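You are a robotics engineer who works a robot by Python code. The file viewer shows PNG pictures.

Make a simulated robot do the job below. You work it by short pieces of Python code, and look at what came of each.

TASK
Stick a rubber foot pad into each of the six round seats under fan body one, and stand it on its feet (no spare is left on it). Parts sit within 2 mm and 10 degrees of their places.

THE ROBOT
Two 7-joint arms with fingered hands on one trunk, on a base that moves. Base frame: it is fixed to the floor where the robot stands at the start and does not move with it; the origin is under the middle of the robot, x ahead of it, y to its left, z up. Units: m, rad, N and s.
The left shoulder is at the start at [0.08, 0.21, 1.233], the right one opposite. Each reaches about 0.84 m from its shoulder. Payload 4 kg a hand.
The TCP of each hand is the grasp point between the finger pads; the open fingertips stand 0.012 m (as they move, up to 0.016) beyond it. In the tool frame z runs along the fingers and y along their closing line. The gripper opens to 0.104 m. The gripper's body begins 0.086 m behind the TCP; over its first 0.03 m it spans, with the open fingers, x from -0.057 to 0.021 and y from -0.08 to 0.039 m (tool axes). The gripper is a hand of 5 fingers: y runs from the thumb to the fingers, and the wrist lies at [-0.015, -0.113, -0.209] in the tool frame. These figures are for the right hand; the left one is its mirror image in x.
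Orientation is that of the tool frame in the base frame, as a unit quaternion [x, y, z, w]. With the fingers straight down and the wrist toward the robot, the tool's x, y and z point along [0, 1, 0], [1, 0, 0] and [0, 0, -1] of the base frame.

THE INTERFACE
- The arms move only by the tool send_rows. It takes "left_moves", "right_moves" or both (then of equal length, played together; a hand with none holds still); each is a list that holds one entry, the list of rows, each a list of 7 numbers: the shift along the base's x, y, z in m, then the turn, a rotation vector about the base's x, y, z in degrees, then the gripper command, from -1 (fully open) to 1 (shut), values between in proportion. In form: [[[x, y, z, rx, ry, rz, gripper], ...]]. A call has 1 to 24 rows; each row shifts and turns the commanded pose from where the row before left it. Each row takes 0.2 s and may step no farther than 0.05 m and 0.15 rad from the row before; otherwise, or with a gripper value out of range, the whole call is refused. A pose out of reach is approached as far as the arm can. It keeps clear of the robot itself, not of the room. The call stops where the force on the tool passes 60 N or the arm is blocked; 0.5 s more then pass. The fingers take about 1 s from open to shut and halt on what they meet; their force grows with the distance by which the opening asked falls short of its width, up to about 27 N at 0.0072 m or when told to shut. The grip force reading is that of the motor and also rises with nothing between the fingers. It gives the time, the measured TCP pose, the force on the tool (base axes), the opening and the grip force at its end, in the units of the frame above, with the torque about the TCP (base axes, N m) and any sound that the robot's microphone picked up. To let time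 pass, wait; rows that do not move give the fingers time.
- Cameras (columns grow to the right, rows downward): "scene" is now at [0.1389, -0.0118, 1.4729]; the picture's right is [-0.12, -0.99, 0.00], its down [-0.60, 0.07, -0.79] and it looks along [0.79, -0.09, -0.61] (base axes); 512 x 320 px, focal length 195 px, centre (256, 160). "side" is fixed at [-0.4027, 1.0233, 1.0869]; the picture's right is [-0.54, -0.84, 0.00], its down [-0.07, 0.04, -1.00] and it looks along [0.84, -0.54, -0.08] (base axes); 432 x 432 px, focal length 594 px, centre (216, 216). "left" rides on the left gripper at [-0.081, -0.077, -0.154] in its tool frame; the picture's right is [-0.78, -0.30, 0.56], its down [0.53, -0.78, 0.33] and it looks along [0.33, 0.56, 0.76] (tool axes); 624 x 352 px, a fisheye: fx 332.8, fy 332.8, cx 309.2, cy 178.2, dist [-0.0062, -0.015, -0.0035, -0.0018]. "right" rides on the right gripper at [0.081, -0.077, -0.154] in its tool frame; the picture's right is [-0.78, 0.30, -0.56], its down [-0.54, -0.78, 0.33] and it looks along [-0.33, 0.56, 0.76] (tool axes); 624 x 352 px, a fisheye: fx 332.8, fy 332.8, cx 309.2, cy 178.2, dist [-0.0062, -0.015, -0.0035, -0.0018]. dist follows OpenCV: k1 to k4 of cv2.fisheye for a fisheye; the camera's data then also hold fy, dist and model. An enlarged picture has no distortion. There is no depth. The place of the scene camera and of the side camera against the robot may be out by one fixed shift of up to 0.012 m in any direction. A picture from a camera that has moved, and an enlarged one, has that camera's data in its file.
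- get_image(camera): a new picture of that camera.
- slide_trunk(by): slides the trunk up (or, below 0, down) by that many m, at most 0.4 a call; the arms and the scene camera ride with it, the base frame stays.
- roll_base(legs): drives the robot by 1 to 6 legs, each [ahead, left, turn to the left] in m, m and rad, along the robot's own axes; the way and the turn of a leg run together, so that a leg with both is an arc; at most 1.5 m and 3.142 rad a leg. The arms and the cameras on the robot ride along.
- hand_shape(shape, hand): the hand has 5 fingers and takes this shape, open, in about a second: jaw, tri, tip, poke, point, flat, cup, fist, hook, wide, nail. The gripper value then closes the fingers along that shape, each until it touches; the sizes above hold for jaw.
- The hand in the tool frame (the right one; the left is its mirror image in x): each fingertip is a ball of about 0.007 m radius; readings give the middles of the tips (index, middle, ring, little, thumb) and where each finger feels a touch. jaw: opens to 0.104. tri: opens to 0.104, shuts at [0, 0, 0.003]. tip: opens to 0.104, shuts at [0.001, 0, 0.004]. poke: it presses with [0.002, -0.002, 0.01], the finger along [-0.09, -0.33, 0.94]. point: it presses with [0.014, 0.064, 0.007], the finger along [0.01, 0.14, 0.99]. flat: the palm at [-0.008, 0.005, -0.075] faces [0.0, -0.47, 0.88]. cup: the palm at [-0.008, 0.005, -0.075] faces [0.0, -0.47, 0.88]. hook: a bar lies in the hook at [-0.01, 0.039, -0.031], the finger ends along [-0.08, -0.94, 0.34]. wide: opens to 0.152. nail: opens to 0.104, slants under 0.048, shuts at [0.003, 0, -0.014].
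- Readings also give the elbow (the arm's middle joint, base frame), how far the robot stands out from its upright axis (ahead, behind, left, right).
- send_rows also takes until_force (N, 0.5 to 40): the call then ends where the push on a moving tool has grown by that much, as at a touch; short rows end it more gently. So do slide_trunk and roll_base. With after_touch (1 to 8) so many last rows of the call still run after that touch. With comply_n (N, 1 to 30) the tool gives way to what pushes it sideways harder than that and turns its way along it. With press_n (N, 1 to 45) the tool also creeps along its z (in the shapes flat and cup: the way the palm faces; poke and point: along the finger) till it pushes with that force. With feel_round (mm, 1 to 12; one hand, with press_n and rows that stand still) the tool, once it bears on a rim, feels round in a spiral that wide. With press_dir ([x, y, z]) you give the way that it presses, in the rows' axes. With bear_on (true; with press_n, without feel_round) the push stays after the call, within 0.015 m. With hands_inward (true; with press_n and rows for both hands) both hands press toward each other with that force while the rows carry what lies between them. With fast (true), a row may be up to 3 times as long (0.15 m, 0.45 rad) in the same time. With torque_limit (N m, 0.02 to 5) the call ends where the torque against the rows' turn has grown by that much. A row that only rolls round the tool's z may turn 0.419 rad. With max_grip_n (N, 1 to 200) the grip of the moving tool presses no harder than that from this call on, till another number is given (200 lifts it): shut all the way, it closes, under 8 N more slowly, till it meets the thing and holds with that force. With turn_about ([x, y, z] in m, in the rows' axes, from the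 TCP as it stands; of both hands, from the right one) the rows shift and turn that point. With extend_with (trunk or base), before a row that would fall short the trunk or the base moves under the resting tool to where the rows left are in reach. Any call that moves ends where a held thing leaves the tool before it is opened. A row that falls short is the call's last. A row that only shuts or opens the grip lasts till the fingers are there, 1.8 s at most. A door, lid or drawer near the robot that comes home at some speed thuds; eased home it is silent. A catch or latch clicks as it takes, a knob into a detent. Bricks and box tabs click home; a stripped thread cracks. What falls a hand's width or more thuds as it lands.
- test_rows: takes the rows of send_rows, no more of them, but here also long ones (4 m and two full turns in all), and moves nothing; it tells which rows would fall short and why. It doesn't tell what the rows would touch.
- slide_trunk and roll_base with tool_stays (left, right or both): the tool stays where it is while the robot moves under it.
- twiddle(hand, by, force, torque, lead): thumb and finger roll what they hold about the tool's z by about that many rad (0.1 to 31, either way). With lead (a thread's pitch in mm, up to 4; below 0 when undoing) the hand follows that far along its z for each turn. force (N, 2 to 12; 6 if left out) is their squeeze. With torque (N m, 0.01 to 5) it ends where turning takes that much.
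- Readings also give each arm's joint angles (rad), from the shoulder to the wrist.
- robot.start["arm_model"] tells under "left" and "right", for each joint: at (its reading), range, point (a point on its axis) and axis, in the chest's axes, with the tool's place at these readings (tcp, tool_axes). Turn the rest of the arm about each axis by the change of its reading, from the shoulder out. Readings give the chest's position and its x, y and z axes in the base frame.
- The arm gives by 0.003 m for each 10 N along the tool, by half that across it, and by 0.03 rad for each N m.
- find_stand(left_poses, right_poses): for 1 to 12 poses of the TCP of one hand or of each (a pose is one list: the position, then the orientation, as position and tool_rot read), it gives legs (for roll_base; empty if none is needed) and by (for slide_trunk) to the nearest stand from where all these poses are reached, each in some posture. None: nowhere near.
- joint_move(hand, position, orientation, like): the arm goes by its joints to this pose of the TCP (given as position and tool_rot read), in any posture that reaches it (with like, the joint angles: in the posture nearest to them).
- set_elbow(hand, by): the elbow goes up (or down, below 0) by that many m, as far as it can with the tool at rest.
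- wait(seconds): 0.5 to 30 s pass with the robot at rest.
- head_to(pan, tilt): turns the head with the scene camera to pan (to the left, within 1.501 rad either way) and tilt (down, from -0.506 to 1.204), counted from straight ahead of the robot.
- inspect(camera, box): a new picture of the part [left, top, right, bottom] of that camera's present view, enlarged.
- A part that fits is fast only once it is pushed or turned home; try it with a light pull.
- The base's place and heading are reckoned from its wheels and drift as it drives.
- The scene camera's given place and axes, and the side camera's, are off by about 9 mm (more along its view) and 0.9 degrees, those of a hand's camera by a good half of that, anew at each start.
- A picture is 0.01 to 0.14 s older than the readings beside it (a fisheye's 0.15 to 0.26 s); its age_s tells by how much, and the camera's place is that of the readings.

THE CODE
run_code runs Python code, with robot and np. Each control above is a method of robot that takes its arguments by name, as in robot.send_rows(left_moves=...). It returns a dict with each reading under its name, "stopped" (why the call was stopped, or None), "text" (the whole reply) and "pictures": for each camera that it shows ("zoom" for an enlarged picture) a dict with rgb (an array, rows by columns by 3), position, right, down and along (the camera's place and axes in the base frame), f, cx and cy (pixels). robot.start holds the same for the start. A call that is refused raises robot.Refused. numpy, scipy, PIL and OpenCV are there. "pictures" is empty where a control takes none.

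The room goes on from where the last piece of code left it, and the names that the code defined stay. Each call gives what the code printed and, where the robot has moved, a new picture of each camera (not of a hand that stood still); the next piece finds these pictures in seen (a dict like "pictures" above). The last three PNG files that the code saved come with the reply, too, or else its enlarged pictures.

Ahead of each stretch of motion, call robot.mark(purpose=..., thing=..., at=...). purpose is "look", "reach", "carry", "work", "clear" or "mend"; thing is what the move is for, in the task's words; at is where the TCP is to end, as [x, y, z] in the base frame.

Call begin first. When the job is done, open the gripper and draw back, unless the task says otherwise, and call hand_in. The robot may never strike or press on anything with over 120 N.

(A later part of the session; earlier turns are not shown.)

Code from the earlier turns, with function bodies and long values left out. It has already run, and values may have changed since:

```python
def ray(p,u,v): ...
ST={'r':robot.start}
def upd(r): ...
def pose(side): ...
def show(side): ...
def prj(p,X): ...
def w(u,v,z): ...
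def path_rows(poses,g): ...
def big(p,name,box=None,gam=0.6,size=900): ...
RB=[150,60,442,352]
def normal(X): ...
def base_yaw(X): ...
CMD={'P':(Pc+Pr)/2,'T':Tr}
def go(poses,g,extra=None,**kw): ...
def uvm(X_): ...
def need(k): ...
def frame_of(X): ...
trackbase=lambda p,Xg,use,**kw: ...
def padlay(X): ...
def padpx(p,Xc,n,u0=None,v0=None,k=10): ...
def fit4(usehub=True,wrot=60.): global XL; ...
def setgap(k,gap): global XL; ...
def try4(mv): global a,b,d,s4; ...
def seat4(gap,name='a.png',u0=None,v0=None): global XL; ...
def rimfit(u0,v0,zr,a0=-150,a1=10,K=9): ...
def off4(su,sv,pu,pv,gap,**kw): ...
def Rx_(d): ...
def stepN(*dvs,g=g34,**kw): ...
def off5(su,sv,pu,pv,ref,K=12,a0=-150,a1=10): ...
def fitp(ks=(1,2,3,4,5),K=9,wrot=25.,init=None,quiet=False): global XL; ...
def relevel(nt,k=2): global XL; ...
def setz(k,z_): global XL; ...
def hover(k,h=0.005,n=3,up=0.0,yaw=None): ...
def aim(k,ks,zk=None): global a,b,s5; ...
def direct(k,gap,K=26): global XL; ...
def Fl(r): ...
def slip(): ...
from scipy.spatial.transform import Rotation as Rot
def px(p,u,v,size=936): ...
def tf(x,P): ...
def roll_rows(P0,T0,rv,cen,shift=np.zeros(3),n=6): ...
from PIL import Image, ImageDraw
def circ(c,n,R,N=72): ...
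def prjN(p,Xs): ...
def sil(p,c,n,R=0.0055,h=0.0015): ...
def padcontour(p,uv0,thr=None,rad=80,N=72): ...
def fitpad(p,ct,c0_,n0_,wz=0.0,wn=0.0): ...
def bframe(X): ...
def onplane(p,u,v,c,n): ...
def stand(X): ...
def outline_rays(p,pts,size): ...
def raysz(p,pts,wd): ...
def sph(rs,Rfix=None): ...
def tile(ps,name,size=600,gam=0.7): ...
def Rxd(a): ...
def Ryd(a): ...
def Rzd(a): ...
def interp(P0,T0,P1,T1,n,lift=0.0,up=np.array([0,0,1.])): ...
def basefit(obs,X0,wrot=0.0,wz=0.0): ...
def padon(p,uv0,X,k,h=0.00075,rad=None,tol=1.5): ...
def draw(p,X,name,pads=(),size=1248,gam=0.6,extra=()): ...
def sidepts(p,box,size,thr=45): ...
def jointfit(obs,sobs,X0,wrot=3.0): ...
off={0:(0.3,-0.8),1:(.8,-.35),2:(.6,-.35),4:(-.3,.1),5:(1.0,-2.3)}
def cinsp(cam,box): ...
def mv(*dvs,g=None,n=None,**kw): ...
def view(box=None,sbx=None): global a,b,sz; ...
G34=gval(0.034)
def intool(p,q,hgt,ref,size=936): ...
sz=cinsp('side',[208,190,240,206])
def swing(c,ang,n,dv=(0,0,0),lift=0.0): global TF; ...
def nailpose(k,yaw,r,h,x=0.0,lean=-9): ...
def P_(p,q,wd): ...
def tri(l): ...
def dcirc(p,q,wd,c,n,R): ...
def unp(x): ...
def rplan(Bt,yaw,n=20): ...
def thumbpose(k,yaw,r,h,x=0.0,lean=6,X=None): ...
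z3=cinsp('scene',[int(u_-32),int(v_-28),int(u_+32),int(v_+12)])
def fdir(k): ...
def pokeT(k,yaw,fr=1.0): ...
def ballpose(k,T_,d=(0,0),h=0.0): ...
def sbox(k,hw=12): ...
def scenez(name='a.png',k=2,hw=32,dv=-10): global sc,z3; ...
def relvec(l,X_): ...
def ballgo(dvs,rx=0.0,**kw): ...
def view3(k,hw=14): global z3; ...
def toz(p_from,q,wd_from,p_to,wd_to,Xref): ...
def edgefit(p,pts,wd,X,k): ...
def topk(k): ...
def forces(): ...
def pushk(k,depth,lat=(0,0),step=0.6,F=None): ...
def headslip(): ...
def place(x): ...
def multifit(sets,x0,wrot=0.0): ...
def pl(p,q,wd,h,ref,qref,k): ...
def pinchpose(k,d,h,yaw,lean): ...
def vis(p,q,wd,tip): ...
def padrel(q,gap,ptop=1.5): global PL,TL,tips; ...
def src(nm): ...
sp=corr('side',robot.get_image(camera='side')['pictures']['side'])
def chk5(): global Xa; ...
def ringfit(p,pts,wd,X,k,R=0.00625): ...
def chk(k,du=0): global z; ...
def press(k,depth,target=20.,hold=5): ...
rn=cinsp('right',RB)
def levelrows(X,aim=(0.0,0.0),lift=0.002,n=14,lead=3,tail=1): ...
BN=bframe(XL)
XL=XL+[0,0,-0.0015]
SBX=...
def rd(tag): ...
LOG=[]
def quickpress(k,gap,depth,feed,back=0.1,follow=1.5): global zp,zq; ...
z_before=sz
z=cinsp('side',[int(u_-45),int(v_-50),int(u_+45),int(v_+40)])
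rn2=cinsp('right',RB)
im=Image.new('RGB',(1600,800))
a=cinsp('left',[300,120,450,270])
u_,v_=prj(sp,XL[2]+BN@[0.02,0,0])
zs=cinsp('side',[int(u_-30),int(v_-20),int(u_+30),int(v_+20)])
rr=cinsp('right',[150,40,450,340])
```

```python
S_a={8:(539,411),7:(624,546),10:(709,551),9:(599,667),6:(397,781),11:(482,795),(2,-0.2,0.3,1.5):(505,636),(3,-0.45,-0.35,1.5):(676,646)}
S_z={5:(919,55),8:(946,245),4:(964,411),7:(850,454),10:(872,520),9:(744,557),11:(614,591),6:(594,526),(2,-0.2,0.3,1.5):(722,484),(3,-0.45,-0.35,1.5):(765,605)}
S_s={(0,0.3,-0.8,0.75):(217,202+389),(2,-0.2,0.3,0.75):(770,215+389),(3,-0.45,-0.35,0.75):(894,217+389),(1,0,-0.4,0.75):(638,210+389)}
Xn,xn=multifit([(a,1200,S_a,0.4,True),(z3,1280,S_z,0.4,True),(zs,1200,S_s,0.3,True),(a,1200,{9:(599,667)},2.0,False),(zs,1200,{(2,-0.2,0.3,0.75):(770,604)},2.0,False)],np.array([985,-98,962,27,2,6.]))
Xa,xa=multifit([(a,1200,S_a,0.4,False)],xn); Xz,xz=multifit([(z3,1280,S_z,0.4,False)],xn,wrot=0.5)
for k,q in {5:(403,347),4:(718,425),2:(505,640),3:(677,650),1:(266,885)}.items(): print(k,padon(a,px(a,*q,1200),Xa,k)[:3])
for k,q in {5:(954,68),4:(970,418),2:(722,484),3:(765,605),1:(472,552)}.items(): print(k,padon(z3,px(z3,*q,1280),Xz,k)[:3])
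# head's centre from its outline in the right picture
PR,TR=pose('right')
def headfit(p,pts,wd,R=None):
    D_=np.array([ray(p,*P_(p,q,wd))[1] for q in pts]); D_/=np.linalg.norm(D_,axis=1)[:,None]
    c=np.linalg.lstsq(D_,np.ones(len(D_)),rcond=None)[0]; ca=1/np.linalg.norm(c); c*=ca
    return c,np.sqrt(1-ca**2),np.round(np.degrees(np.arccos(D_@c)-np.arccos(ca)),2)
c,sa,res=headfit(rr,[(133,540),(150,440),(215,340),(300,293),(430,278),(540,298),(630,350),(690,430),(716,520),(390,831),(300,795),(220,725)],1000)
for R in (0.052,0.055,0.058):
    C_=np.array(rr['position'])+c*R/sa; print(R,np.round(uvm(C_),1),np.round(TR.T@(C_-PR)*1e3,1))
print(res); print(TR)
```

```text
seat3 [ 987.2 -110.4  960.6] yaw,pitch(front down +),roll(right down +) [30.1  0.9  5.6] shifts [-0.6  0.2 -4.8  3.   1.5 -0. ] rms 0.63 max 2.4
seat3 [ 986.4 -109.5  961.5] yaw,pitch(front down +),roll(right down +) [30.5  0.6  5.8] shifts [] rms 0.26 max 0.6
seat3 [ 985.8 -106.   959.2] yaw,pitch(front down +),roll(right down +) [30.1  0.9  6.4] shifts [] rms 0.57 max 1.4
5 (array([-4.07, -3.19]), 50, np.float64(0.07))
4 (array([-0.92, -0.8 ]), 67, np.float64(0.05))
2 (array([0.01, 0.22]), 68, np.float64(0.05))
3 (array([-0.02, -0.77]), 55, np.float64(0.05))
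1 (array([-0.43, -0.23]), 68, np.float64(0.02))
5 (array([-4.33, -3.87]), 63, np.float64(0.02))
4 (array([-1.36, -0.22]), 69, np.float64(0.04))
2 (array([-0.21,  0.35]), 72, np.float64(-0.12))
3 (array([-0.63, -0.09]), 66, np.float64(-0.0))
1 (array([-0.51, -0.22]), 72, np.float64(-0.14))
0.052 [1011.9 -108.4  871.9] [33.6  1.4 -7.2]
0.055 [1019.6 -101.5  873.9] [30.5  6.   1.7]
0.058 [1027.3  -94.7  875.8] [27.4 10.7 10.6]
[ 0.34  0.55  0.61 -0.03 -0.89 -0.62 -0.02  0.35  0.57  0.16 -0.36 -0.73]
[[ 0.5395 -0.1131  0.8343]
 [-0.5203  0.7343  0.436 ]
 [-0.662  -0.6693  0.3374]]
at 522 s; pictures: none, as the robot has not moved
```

```python
XL=Xn.copy(); XP=xn.copy(); BN=bframe(XL); nN=normal(XL)
off.update({5:np.array([-4.2,-3.6]),4:np.array([-1.2,-0.4]),1:np.array([-0.45,-0.22])})
HCW=np.array(w(1.019,-0.1015,0.875))
def rollrows(X,aim,n=14,lead=3,tail=1,C=HCW,Rr=0.054):
    n_=normal(X); Bw=Rot.from_euler('ZYX',[base_yaw(X),aim[0],aim[1]],degrees=True).as_matrix(); nw=Bw[:,2]
    ax=np.cross(n_,nw); ax[2]=0; ang=np.arcsin(np.linalg.norm(ax)); ax/=np.linalg.norm(ax); tr=np.cross(ax,[0,0,1.])*Rr*ang
    Xw=(X-C)@Rot.from_rotvec(ax*ang).as_matrix().T+C+tr
    PR,TR=pose('right')
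    s=np.r_[np.zeros(lead),0.5-0.5*np.cos(np.linspace(0,np.pi,n+1)[1:]),np.ones(tail)]
    rp=[(C+tr*si+Rot.from_rotvec(ax*ang*si).as_matrix()@(PR-C),Rot.from_rotvec(ax*ang*si).as_matrix()@TR) for si in s]
    print('turn',round(np.degrees(ang),1),'centre moves',np.round(tr*1e3,1))
    return path_rows([(PR,TR)]+rp,1),Xw
rrows,XW=rollrows(XL,(1.5,-1.5),n=18,lead=4,tail=2)
print(uvm(XW[3]),uvm(XW[5]))
for yw in (10,25,40):
    Pt,Tt,_=thumbpose(5,yw,14,35,X=XW)
    t=robot.test_rows(left_moves=[path_rows([(CMD['P'],CMD['T'])]+interp(CMD['P'],CMD['T'],Pt,Tt,20,lift=0.02),1)])['text']; print(yw,t[:400])
# the base's outline in its own frame
ring=lambda pts:np.round(np.array([(onplane(z3,*P_(z3,q,1280),Xz[3]-normal(Xz)*0.0011,normal(Xz))-Xz[3])@bframe(Xz)*1e3 for q in pts])[:,:2],1)
print('inner',ring([(322,110),(335,220),(365,300),(405,352),(470,412),(540,445),(640,456),(760,430),(830,384),(885,305),(915,230),(910,140),(880,60),(850,0)]).tolist())
print('outer',ring([(250,130),(385,580),(450,630),(540,668),(640,680),(760,662),(900,597),(980,520),(1030,410),(1044,300),(1028,210),(990,95),(940,0)]).tolist())
```

```text
turn 7.5 centre moves [-2.5  6.6  0. ]
[986.2 -92.2 960.8] [1072.2 -125.2  959.6]
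10 every row is in reach
left fingertips at the last pose, as now bent (base frame): [[1.062, 0.216, 0.983], [1.057, 0.228, 1.033], [1.045, 0.239, 1.041], [1.036, 0.249, 1.048], [1.066, 0.216, 1.027]]
25 every row is in reach
left fingertips at the last pose, as now bent (base frame): [[1.061, 0.217, 0.983], [1.053, 0.227, 1.033], [1.039, 0.235, 1.041], [1.028, 0.242, 1.048], [1.066, 0.218, 1.027]]
40 every row is in reach
left fingertips at the last pose, as now bent (base frame): [[1.06, 0.218, 0.983], [1.051, 0.225, 1.033], [1.035, 0.229, 1.042], [1.023, 0.233, 1.049], [1.065, 0.22, 1.027]]
inner [[92.3, 41.7], [73.6, 43.5], [59.9, 42.0], [50.4, 38.2], [39.0, 31.4], [31.5, 23.1], [26.1, 10.0], [25.2, -7.5], [29.1, -19.3], [38.7, -31.0], [49.1, -39.3], [63.8, -43.6], [78.5, -43.7], [90.2, -42.6]]
outer [[91.8, 52.7], [18.6, 48.1], [9.5, 41.2], [1.1, 30.9], [-4.2, 18.4], [-6.4, 2.2], [-3.2, -19.0], [4.0, -33.4], [17.5, -46.0], [33.1, -54.2], [47.7, -57.1], [68.0, -58.4], [86.5, -56.5]]
at 522 s; pictures: scene, side
```

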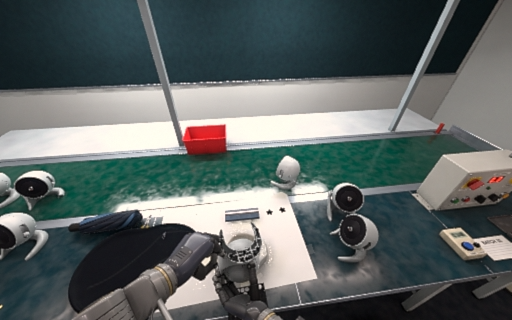

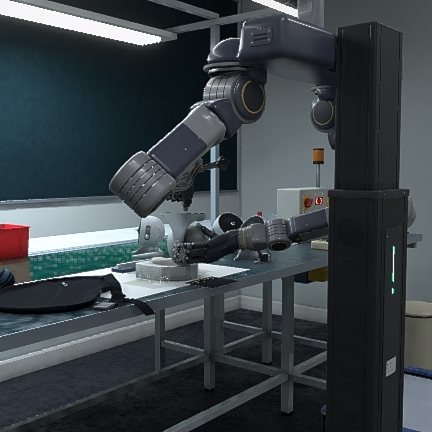

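```python
P0_,T0_=CMD['P'],CMD['T']
lp=interp(P0_,T0_,P0_+[0,0,0.03],T0_,12); lp+=[lp[-1]]*12
robot.mark(purpose='mend',thing='fan body one',at=list(map(float,pose('right')[0])))
r=go(lp,1,extra=rrows); upd(robot.wait(seconds=0.5)); forces(); show('right')
XL=XW.copy(); BN=bframe(XL); nN=normal(XL)
scenez('b.png',dv=-6,hw=34)
a=cinsp('left',[300,130,450,280]); big(a,'a.png',size=1200,gam=0.6)
u_,v_=prj(sp,XL[2]+BN@[0.02,0,0]); zs=cinsp('side',[int(u_-30),int(v_-20),int(u_+30),int(v_+20)]); big(zs,'c.png',size=1200,box=(0,140,432,300))
```

```text
left F (fwd,left,up) [ 0.2 -0.4 -0.5]  right F [-1.   0.5  3.2] tip [-0.0017, -0.0003, 0.0024] touch None R open 0.101
right {'position': [0.9809, 0.2384, 0.8954], 'tool_rot': [-0.387, 0.433, -0.162, 0.798], 'wrist_force': [-0.6, 0.5, 2.7], 'mean force': [-0.92, -0.34, 3.21], 'ft_torque': [0.08, -0.02, 0.0], 'opening': 0.101, 'grip_force': 27.0, 'shape': 'wide', 'fingertips': [[0.0072, 0.0639, 0.0001], [-0.01, 0.0561, 0.0041], [-0.0292, 0.0509, 0.0004], [-0.0427, 0.0519, -0.0169], [0.0034, -0.0446, 0.0057]], 'touch': [[0.008, 0.0596, -0.0013], [-0.0097, 0.0552, 0.0029], [-0.0264, 0.0461, 0.0008], None, [0.004, -0.0413, 0.0033]], 'joint angles': [0.002, -0.517, -0.483, 1.789, 1.71, -0.119, 1.782], 'elbow': [0.5991, -0.1343, 0.976]}
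at 528 s; pictures: scene, right, left, side, b.png, a.png, c.png
```

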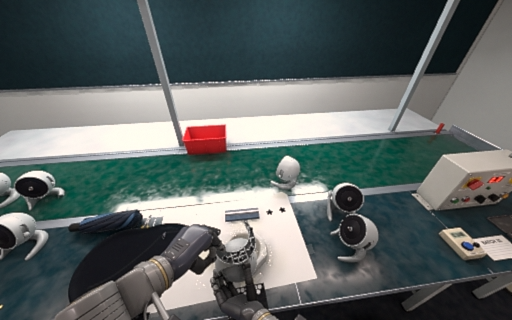

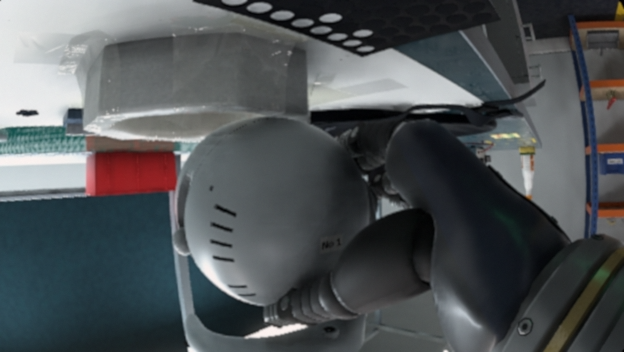

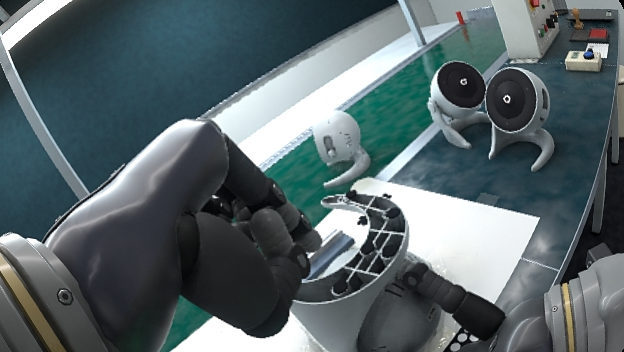

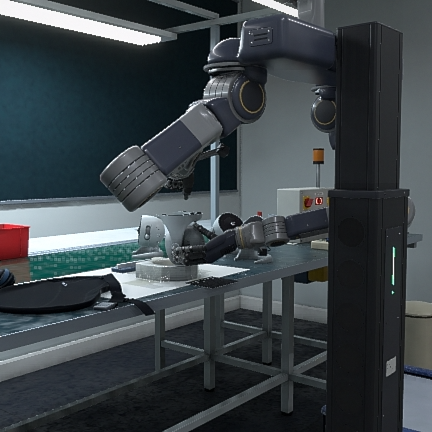

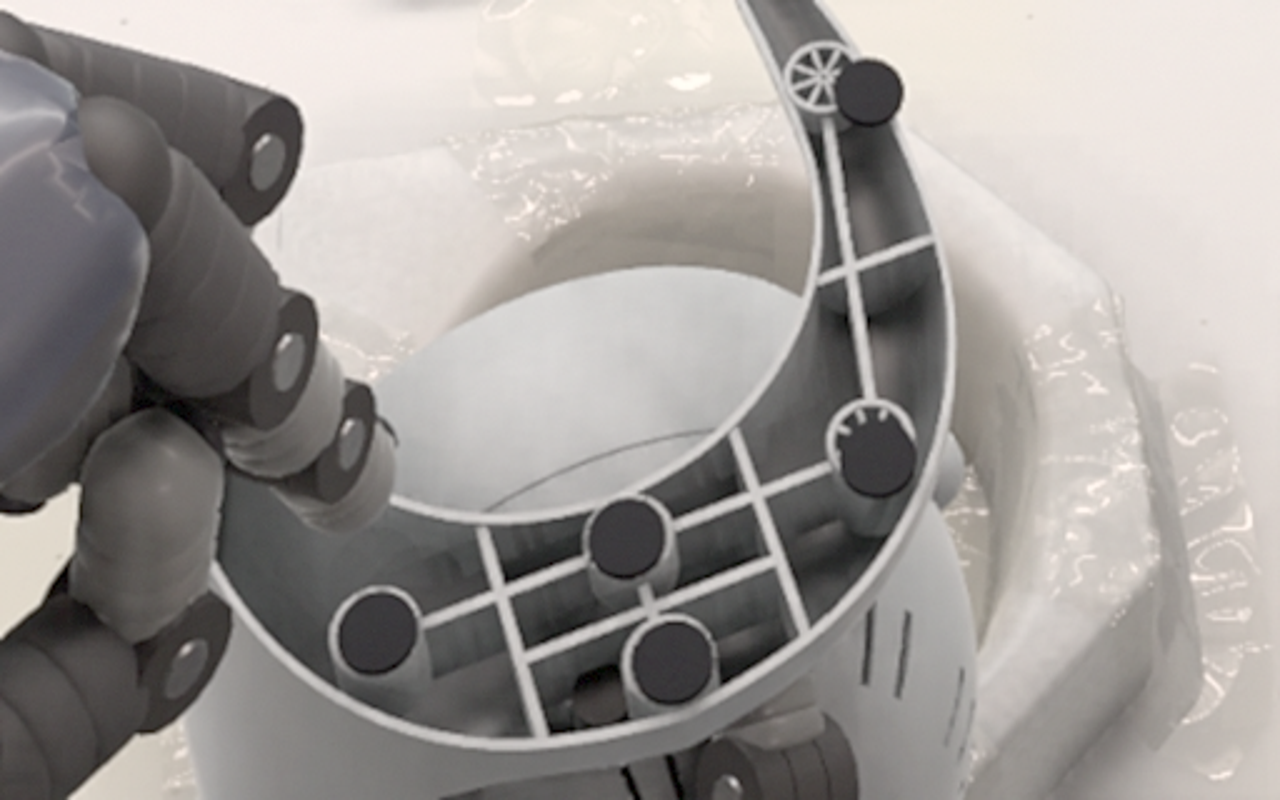

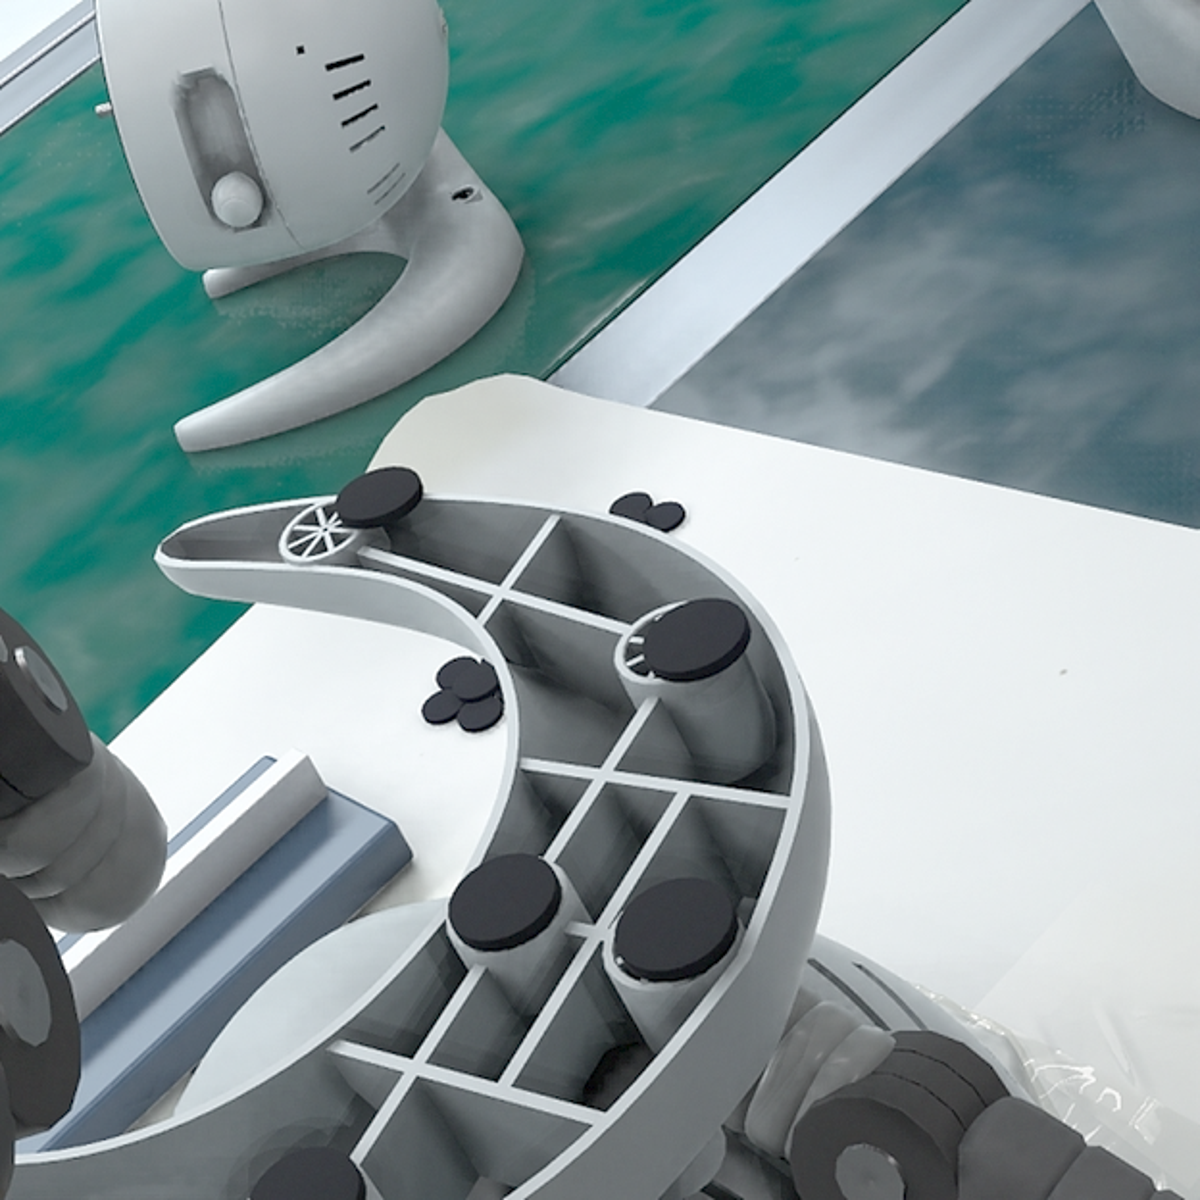

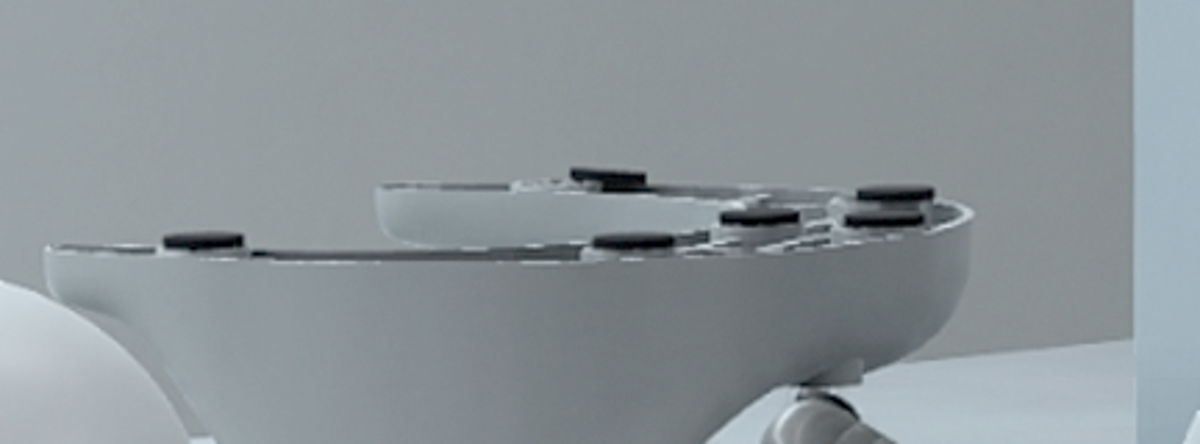

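```python
S_a={5:(324,530),8:(500,591),7:(603,773),10:(684,786),9:(597,933),6:(414,1068),11:(503,1091),(2,-0.2,0.3,1.5):(504,896),(3,-0.45,-0.35,1.5):(675,921)}
S_z={5:(821,77),8:(852,267),4:(870,440),7:(757,492),10:(777,561),9:(652,611),11:(522,658),6:(501,593),(2,-0.2,0.3,1.5):(628,538),(3,-0.45,-0.35,1.5):(671,661),(1,-0.45,-0.22,1.5):(377,633)}
S_s={(0,0.3,-0.8,0.75):(203,240+389),(2,-0.2,0.3,0.75):(759,216+389),(3,-0.45,-0.35,0.75):(884,218+389),(1,-0.45,-0.22,0.75):(633,241+389),5:(552,184+389)}
Xn,xn=multifit([(a,1200,S_a,0.4,True),(z3,1280,S_z,0.4,True),(zs,1200,S_s,0.3,True),(a,1200,{9:(597,933)},2.0,False),(zs,1200,{(2,-0.2,0.3,0.75):(759,605)},2.0,False)],np.array([985,-92,962,32,0,0.]))
Xa,xa=multifit([(a,1200,S_a,0.4,False)],xn); Xz,xz=multifit([(z3,1280,S_z,0.4,False)],xn,wrot=0.5)
for k,q in {5:(379,496),4:(694,638)}.items(): print(k,padon(a,px(a,*q,1200),Xa,k)[:3])
for k,q in {5:(868,92),4:(877,458)}.items(): print(k,padon(z3,px(z3,*q,1280),Xz,k)[:3])
XL=Xn.copy(); XP=xn.copy(); BN=bframe(XL); nN=normal(XL)
```

```text
seat3 [985.2 -94.8 961.9] yaw,pitch(front down +),roll(right down +) [32.6  0.5 -0.6] shifts [-0.7 -0.2 -4.3  2.1  1.   0.2] rms 0.8 max 2.6
seat3 [985.1 -94.5 962.7] yaw,pitch(front down +),roll(right down +) [33.2  0.8 -1.1] shifts [] rms 0.41 max 0.9
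seat3 [986.2 -90.6 957.1] yaw,pitch(front down +),roll(right down +) [32.2  0.3 -1. ] shifts [] rms 0.66 max 1.3
5 (array([-5.95, -5.36]), 47, np.float64(0.05))
4 (array([-3.21,  0.27]), 65, np.float64(0.02))
5 (array([-5.94, -5.39]), 57, np.float64(0.01))
4 (array([-3.2 ,  0.03]), 52, np.float64(0.05))
at 528 s; pictures: none, as the robot has not moved
```

```python
off[5]=np.array([-5.9,-5.4]); off[4]=np.array([-3.2,0.15])
Pt,Tt,TF=thumbpose(5,45,8+5.5+6.0,44)
ps=interp(CMD['P'],CMD['T'],Pt,Tt,24,lift=0.004)
rows=path_rows([(CMD['P'],CMD['T'])]+ps,1); print(np.abs(np.array(rows)[:,3:6]).max())
t=robot.test_rows(left_moves=[rows])['text']; print(t[:200])
if t.startswith('every row'):
    robot.mark(purpose='mend',thing='rubber foot pad',at=list(map(float,Pt)))
    go(ps,1); upd(robot.hand_shape(shape='nail',hand='left')); GG=G34
    upd(robot.wait(seconds=0.5)); forces(); show('left')
    a=cinsp('left',[260,190,420,350]); draw(a,XL,'a.png',size=1000)
    SBX=sbox(5,hw=24); sz=cinsp('side',SBX); big(sz,'c.png',size=864)
```

```text
5.7527367893424355
every row is in reach
left fingertips at the last pose, as now bent (base frame): [[1.057, 0.214, 0.995], [1.047, 0.218, 1.045], [1.031, 0.22, 1.053], [1.018, 0.222, 1.06], [1.062, 0.215, 1.039]]
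left F (fwd,left,up) [-0.2 -0.1  0.2]  right F [-0.2  1.1  1.7] tip [-0.0004, 0.0566, 0.0033] touch None R open 0.102
left {'position': [1.0563, 0.2167, 0.9974], 'tool_rot': [0.107, 0.992, -0.06, -0.006], 'wrist_force': [0.2, 0.0, -0.8], 'mean force': [-0.12, -0.15, 0.22], 'ft_torque': [0.02, 0.01, -0.01], 'opening': 0.0954, 'grip_force': 0.1, 'shape': 'nail', 'fingertips': [[-0.0004, 0.0566, 0.0033], [0.0095, -0.004, -0.047], [0.0256, -0.0072, -0.055], [0.0369, -0.0078, -0.0616], [-0.001, -0.0596, 0.0011]], 'joint angles': [-1.141, 0.974, 0.635, 1.363, -1.197, -1.984, 1.152], 'elbow': [0.775, 0.1354, 1.0434]}
at 537 s; pictures: scene, left, side, a.png, c.png
```

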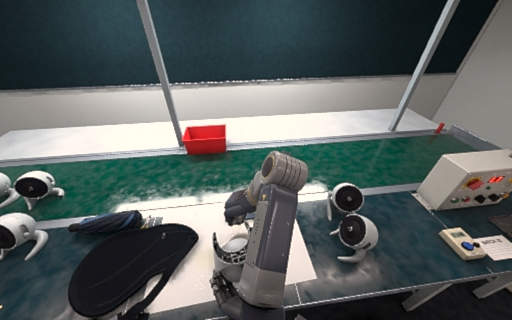

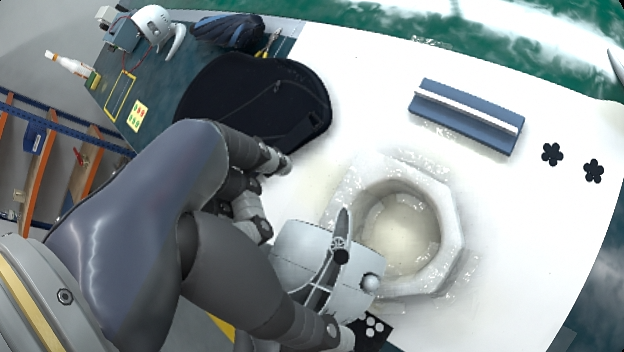

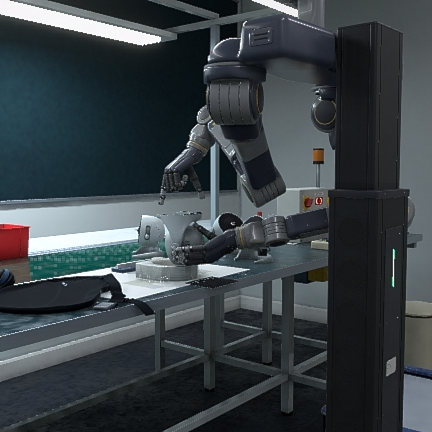

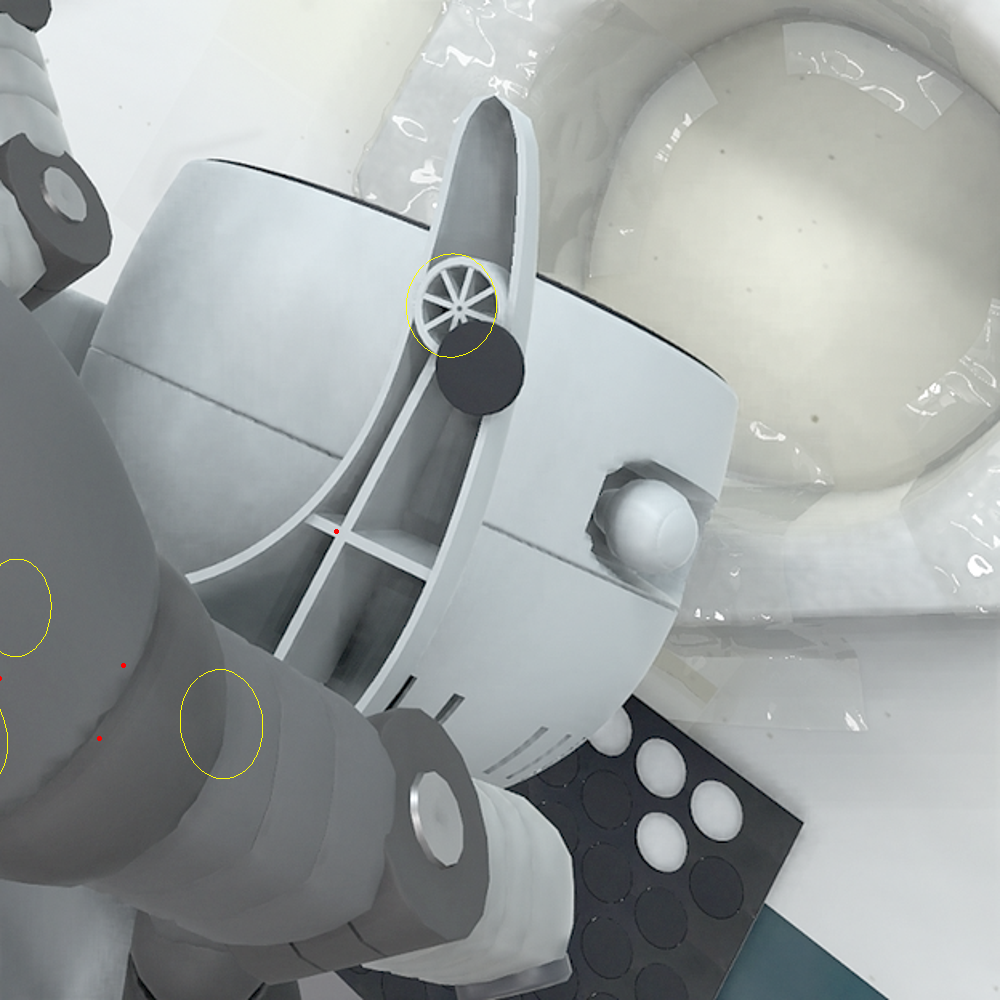

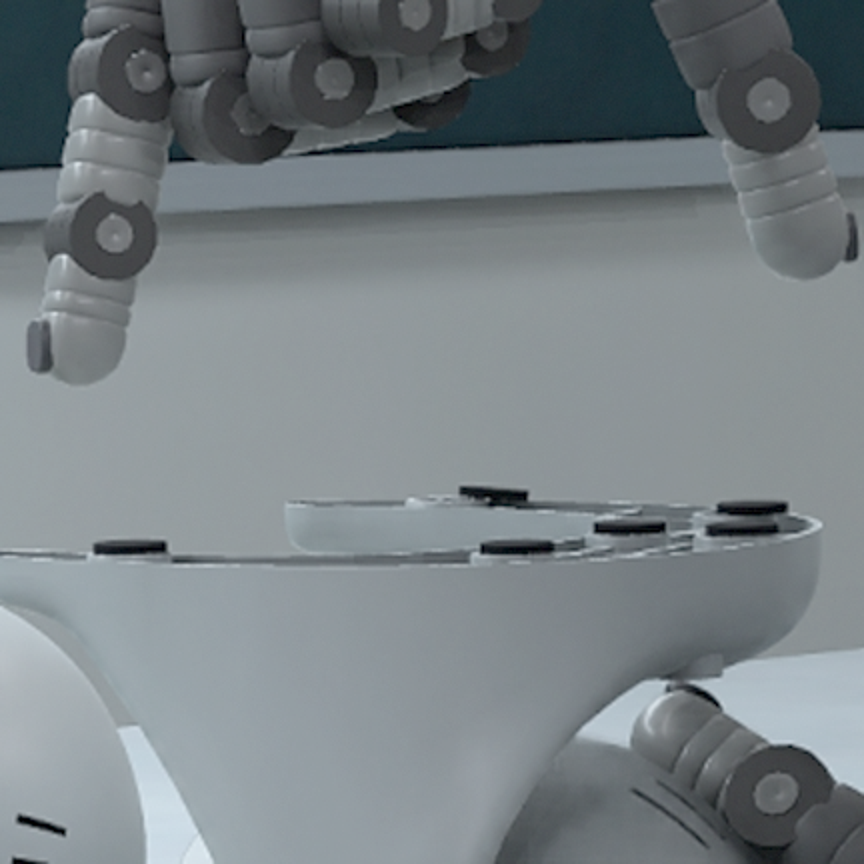

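```python
Xa,xa=multifit([(a,1000,{5:(459,308),8:(343,536)},0.3,False)],XP,wrot=2); print(np.round((Xa-XL)[5]@BN*1e3,1))
XL5=XL+(Xa-XL)[5]*[1,1,0]
Pt,Tt,TF=thumbpose(5,45,8+5.5+5.5,5,X=XL5)
ps=interp(CMD['P'],CMD['T'],Pt,Tt,14); ps=[(CMD['P']*0.97+Pt*0.03,Tt)]*2+ps[1:]
t=robot.test_rows(left_moves=[path_rows([(CMD['P'],CMD['T'])]+ps,GG)])['text']; print(t[:300])
if t.startswith('every row'):
    go(ps,GG,until_force=1.0); chk(5,3); forces(); print(ST['r']['left_joint angles'],ST['r']['left_elbow'])
```

```text
seat3 [985.8 -96.5 963.1] yaw,pitch(front down +),roll(right down +) [32.5  0.5 -0.6] shifts [] rms 0.04 max 0.1
[ 0.2 -1.8  1.2]
every row is in reach
left fingertips at the last pose, as now bent (base frame): [[1.069, 0.269, 0.95], [1.048, 0.217, 1.006], [1.032, 0.218, 1.014], [1.02, 0.221, 1.021], [1.045, 0.155, 0.965]]
[1.0563, 0.2134, 0.9584] F [0.34, -0.16, 0.13] op 0.0332 touch None cmd err [ 1.3 -0.1  0.4]
left F (fwd,left,up) [ 0.2 -0.3  0.1]  right F [-0.4  0.5  2. ] tip [-0.0019, 0.0241, -0.0139] touch None R open 0.102
[-1.285, 1.004, 0.927, 1.344, -1.339, -1.785, 1.176] [0.748, 0.1068, 1.0575]
at 543 s; pictures: scene, left, side, a.png, c.png
```

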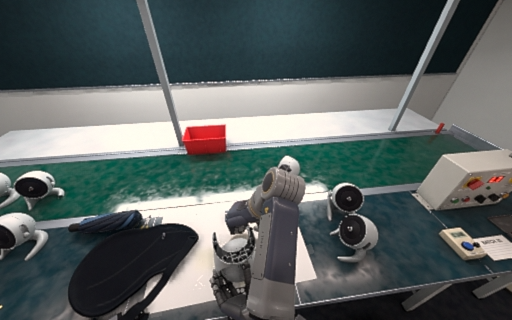

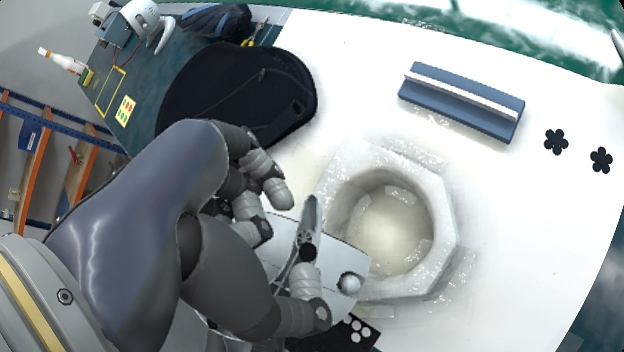

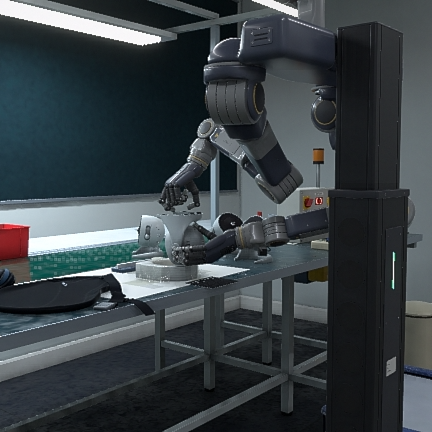

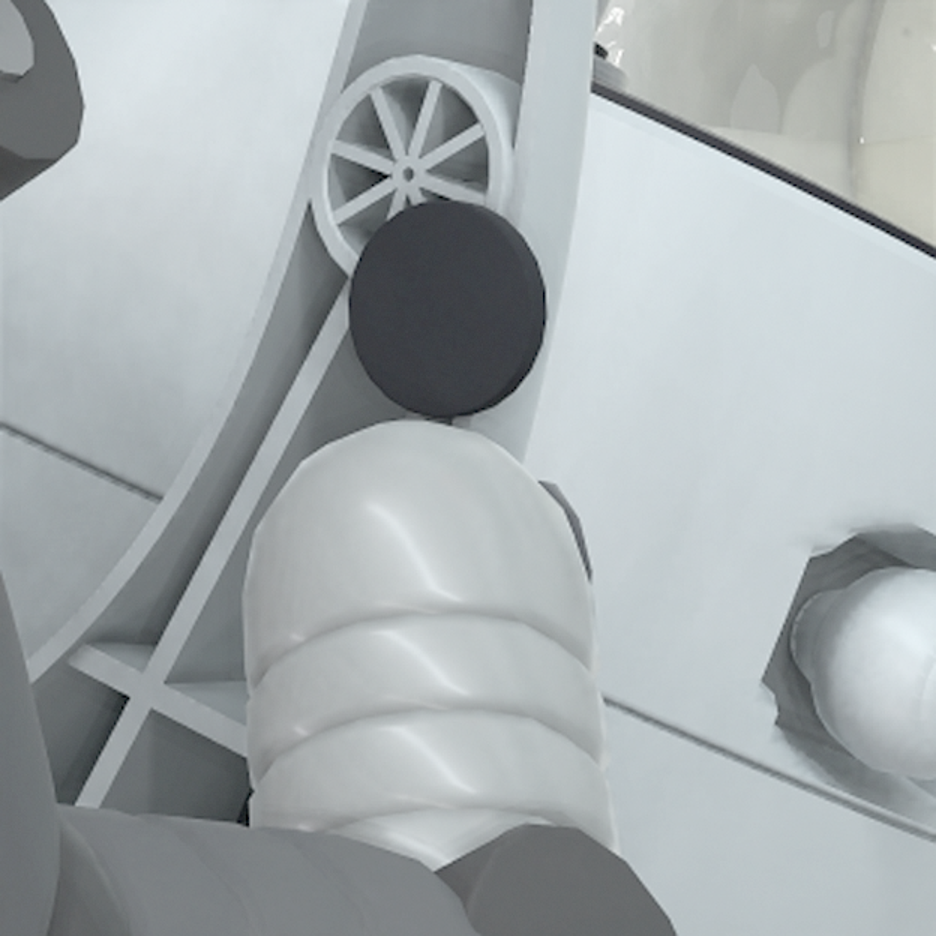

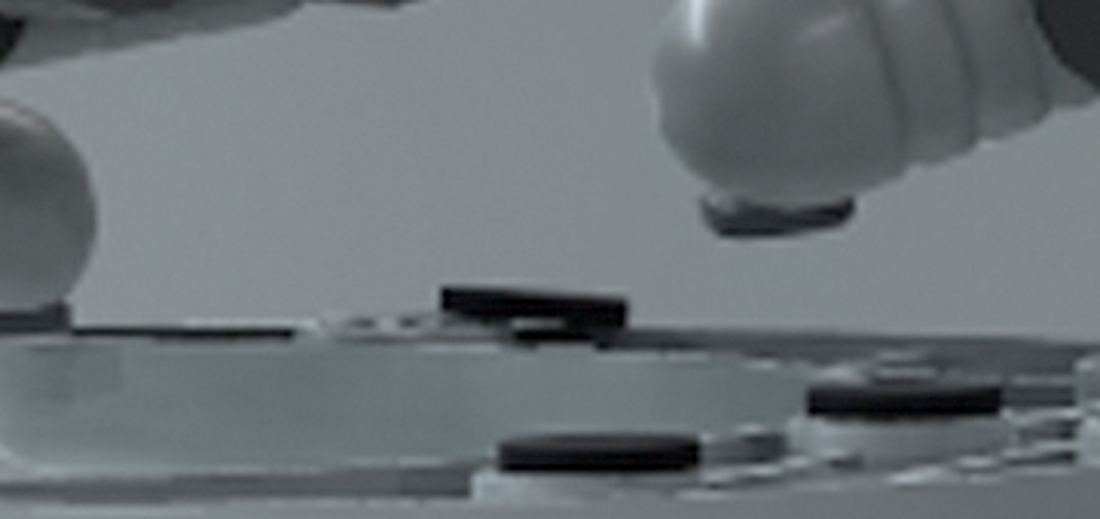

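```python
mv((-0.2,0,1.0),(-0.2,0,1.3),(-0.2,0.1,1.2),(-0.1,0.3,0.7),(0,0.5,0.3),(0,0.6,0.1),(0,0.6,0.05),(0,0.4,0),(0,0,0),until_force=0.6)
chk(5,3); forces()
```

```text
[1.0585, 0.2158, 0.9539] F [-0.24, 0.17, 0.02] op 0.0332 touch None cmd err [0.3 0.2 0.3]
left F (fwd,left,up) [-0.1  0.3  0. ]  right F [-0.3  0.2  1.8] tip [-0.0019, 0.0241, -0.0139] touch None R open 0.1014
at 545 s; pictures: scene, left, side, a.png, c.png
```

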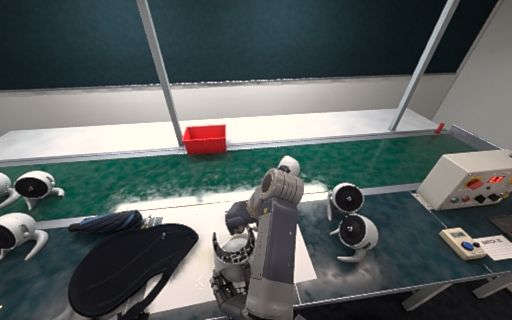

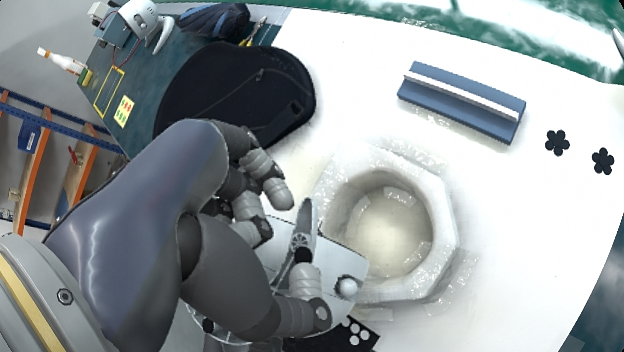

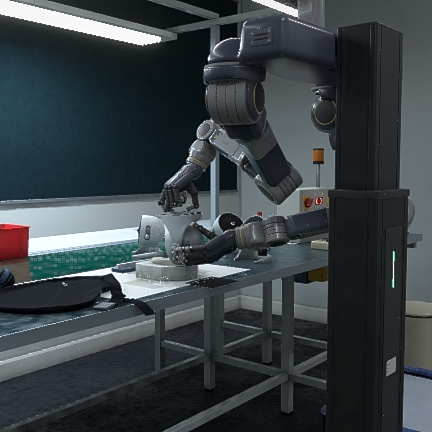

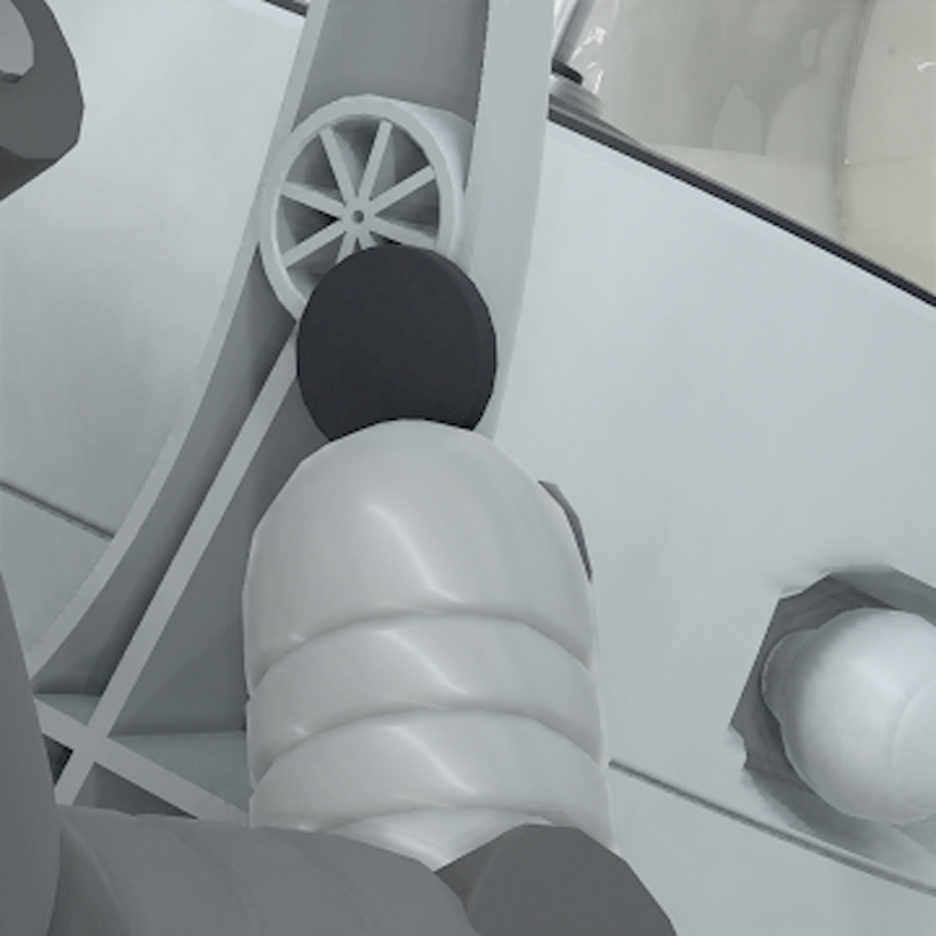

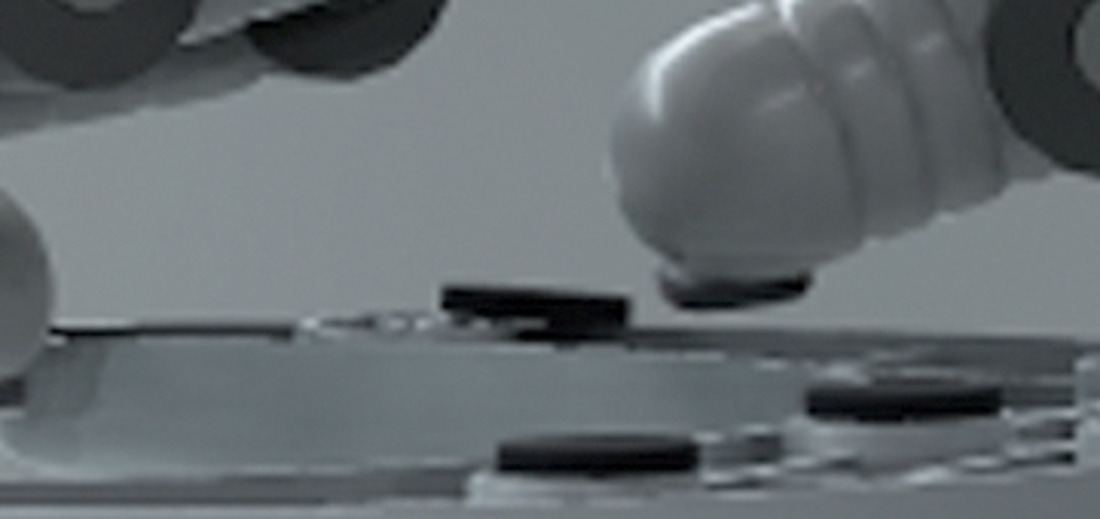

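```python
mv((0.3,0.2,0.3),(0.3,0.3,0.3),(0.2,0.5,0.05),*[(0,0.5,0)]*9,(0,0,0),until_force=0.7)
chk(5,3); forces()
```

```text
STOPPED: stopped in row 11 (left hand): the force on the tool changed by as much as was asked; the commanded pose now lies on the row's line, as far along as the tool got
STOP stopped in row 11 (left hand): the force on the tool changed by as much as was asked; the commanded pose now lies on the row's line, as far along as the tool got
[1.0587, 0.2192, 0.9528] F [-0.35, 0.12, 0.16] op 0.0332 touch None cmd err [ 0.1 -0.   0. ]
left F (fwd,left,up) [-0.2  0.3  0.2]  right F [ 0.2 -0.7 -0. ] tip [-0.0019, 0.0241, -0.0139] touch None R open 0.1012
at 549 s; pictures: scene, left, side, a.png, c.png
```

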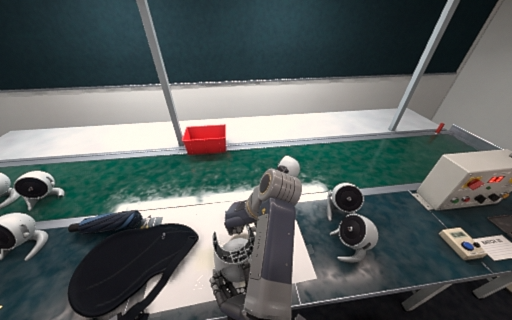

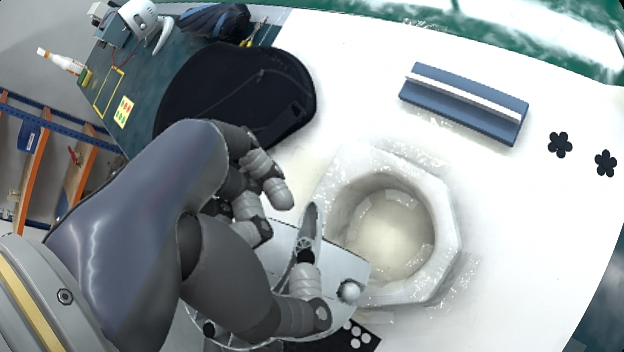

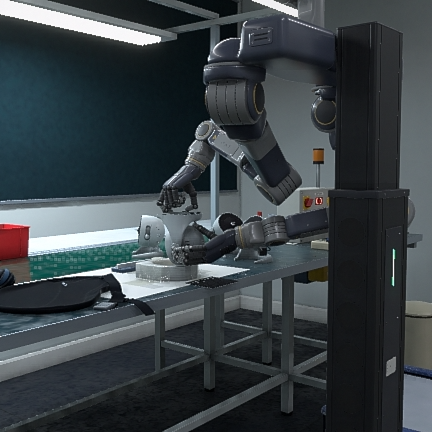

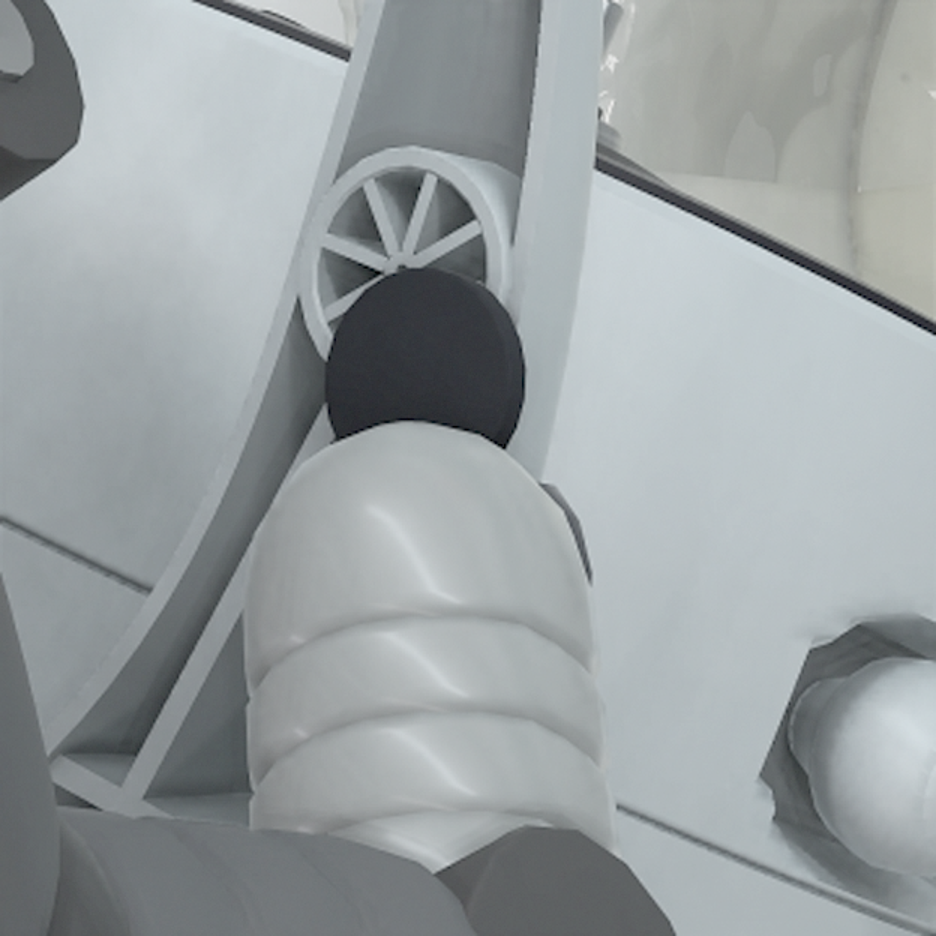

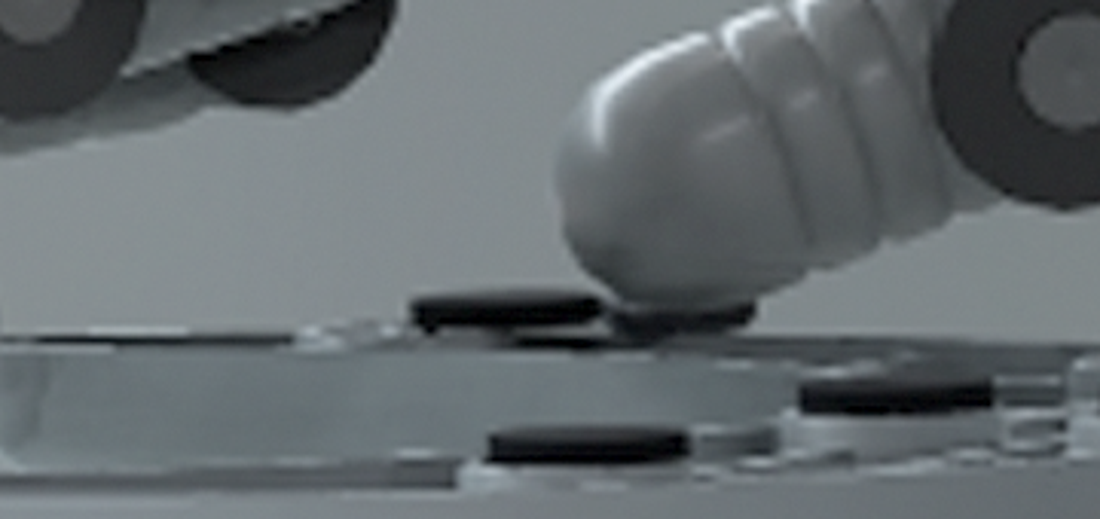

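```python
mv((-0.05,0.5,-0.2),(-0.05,0.5,-0.2),*[(-0.07,0.5,-0.02)]*7,(0,0,0),until_force=1.1)
chk(5,3); forces()
```

```text
[1.0581, 0.2247, 0.9537] F [0.03, 0.35, -0.67] op 0.0332 touch None cmd err [ 2.4  0.7 -0.4]
left F (fwd,left,up) [ 0.2  0.3 -0.7]  right F [ 0.2 -0.3 -1.1] tip [-0.0019, 0.0241, -0.0139] touch None R open 0.1005
at 551 s; pictures: scene, left, side, a.png, c.png
```

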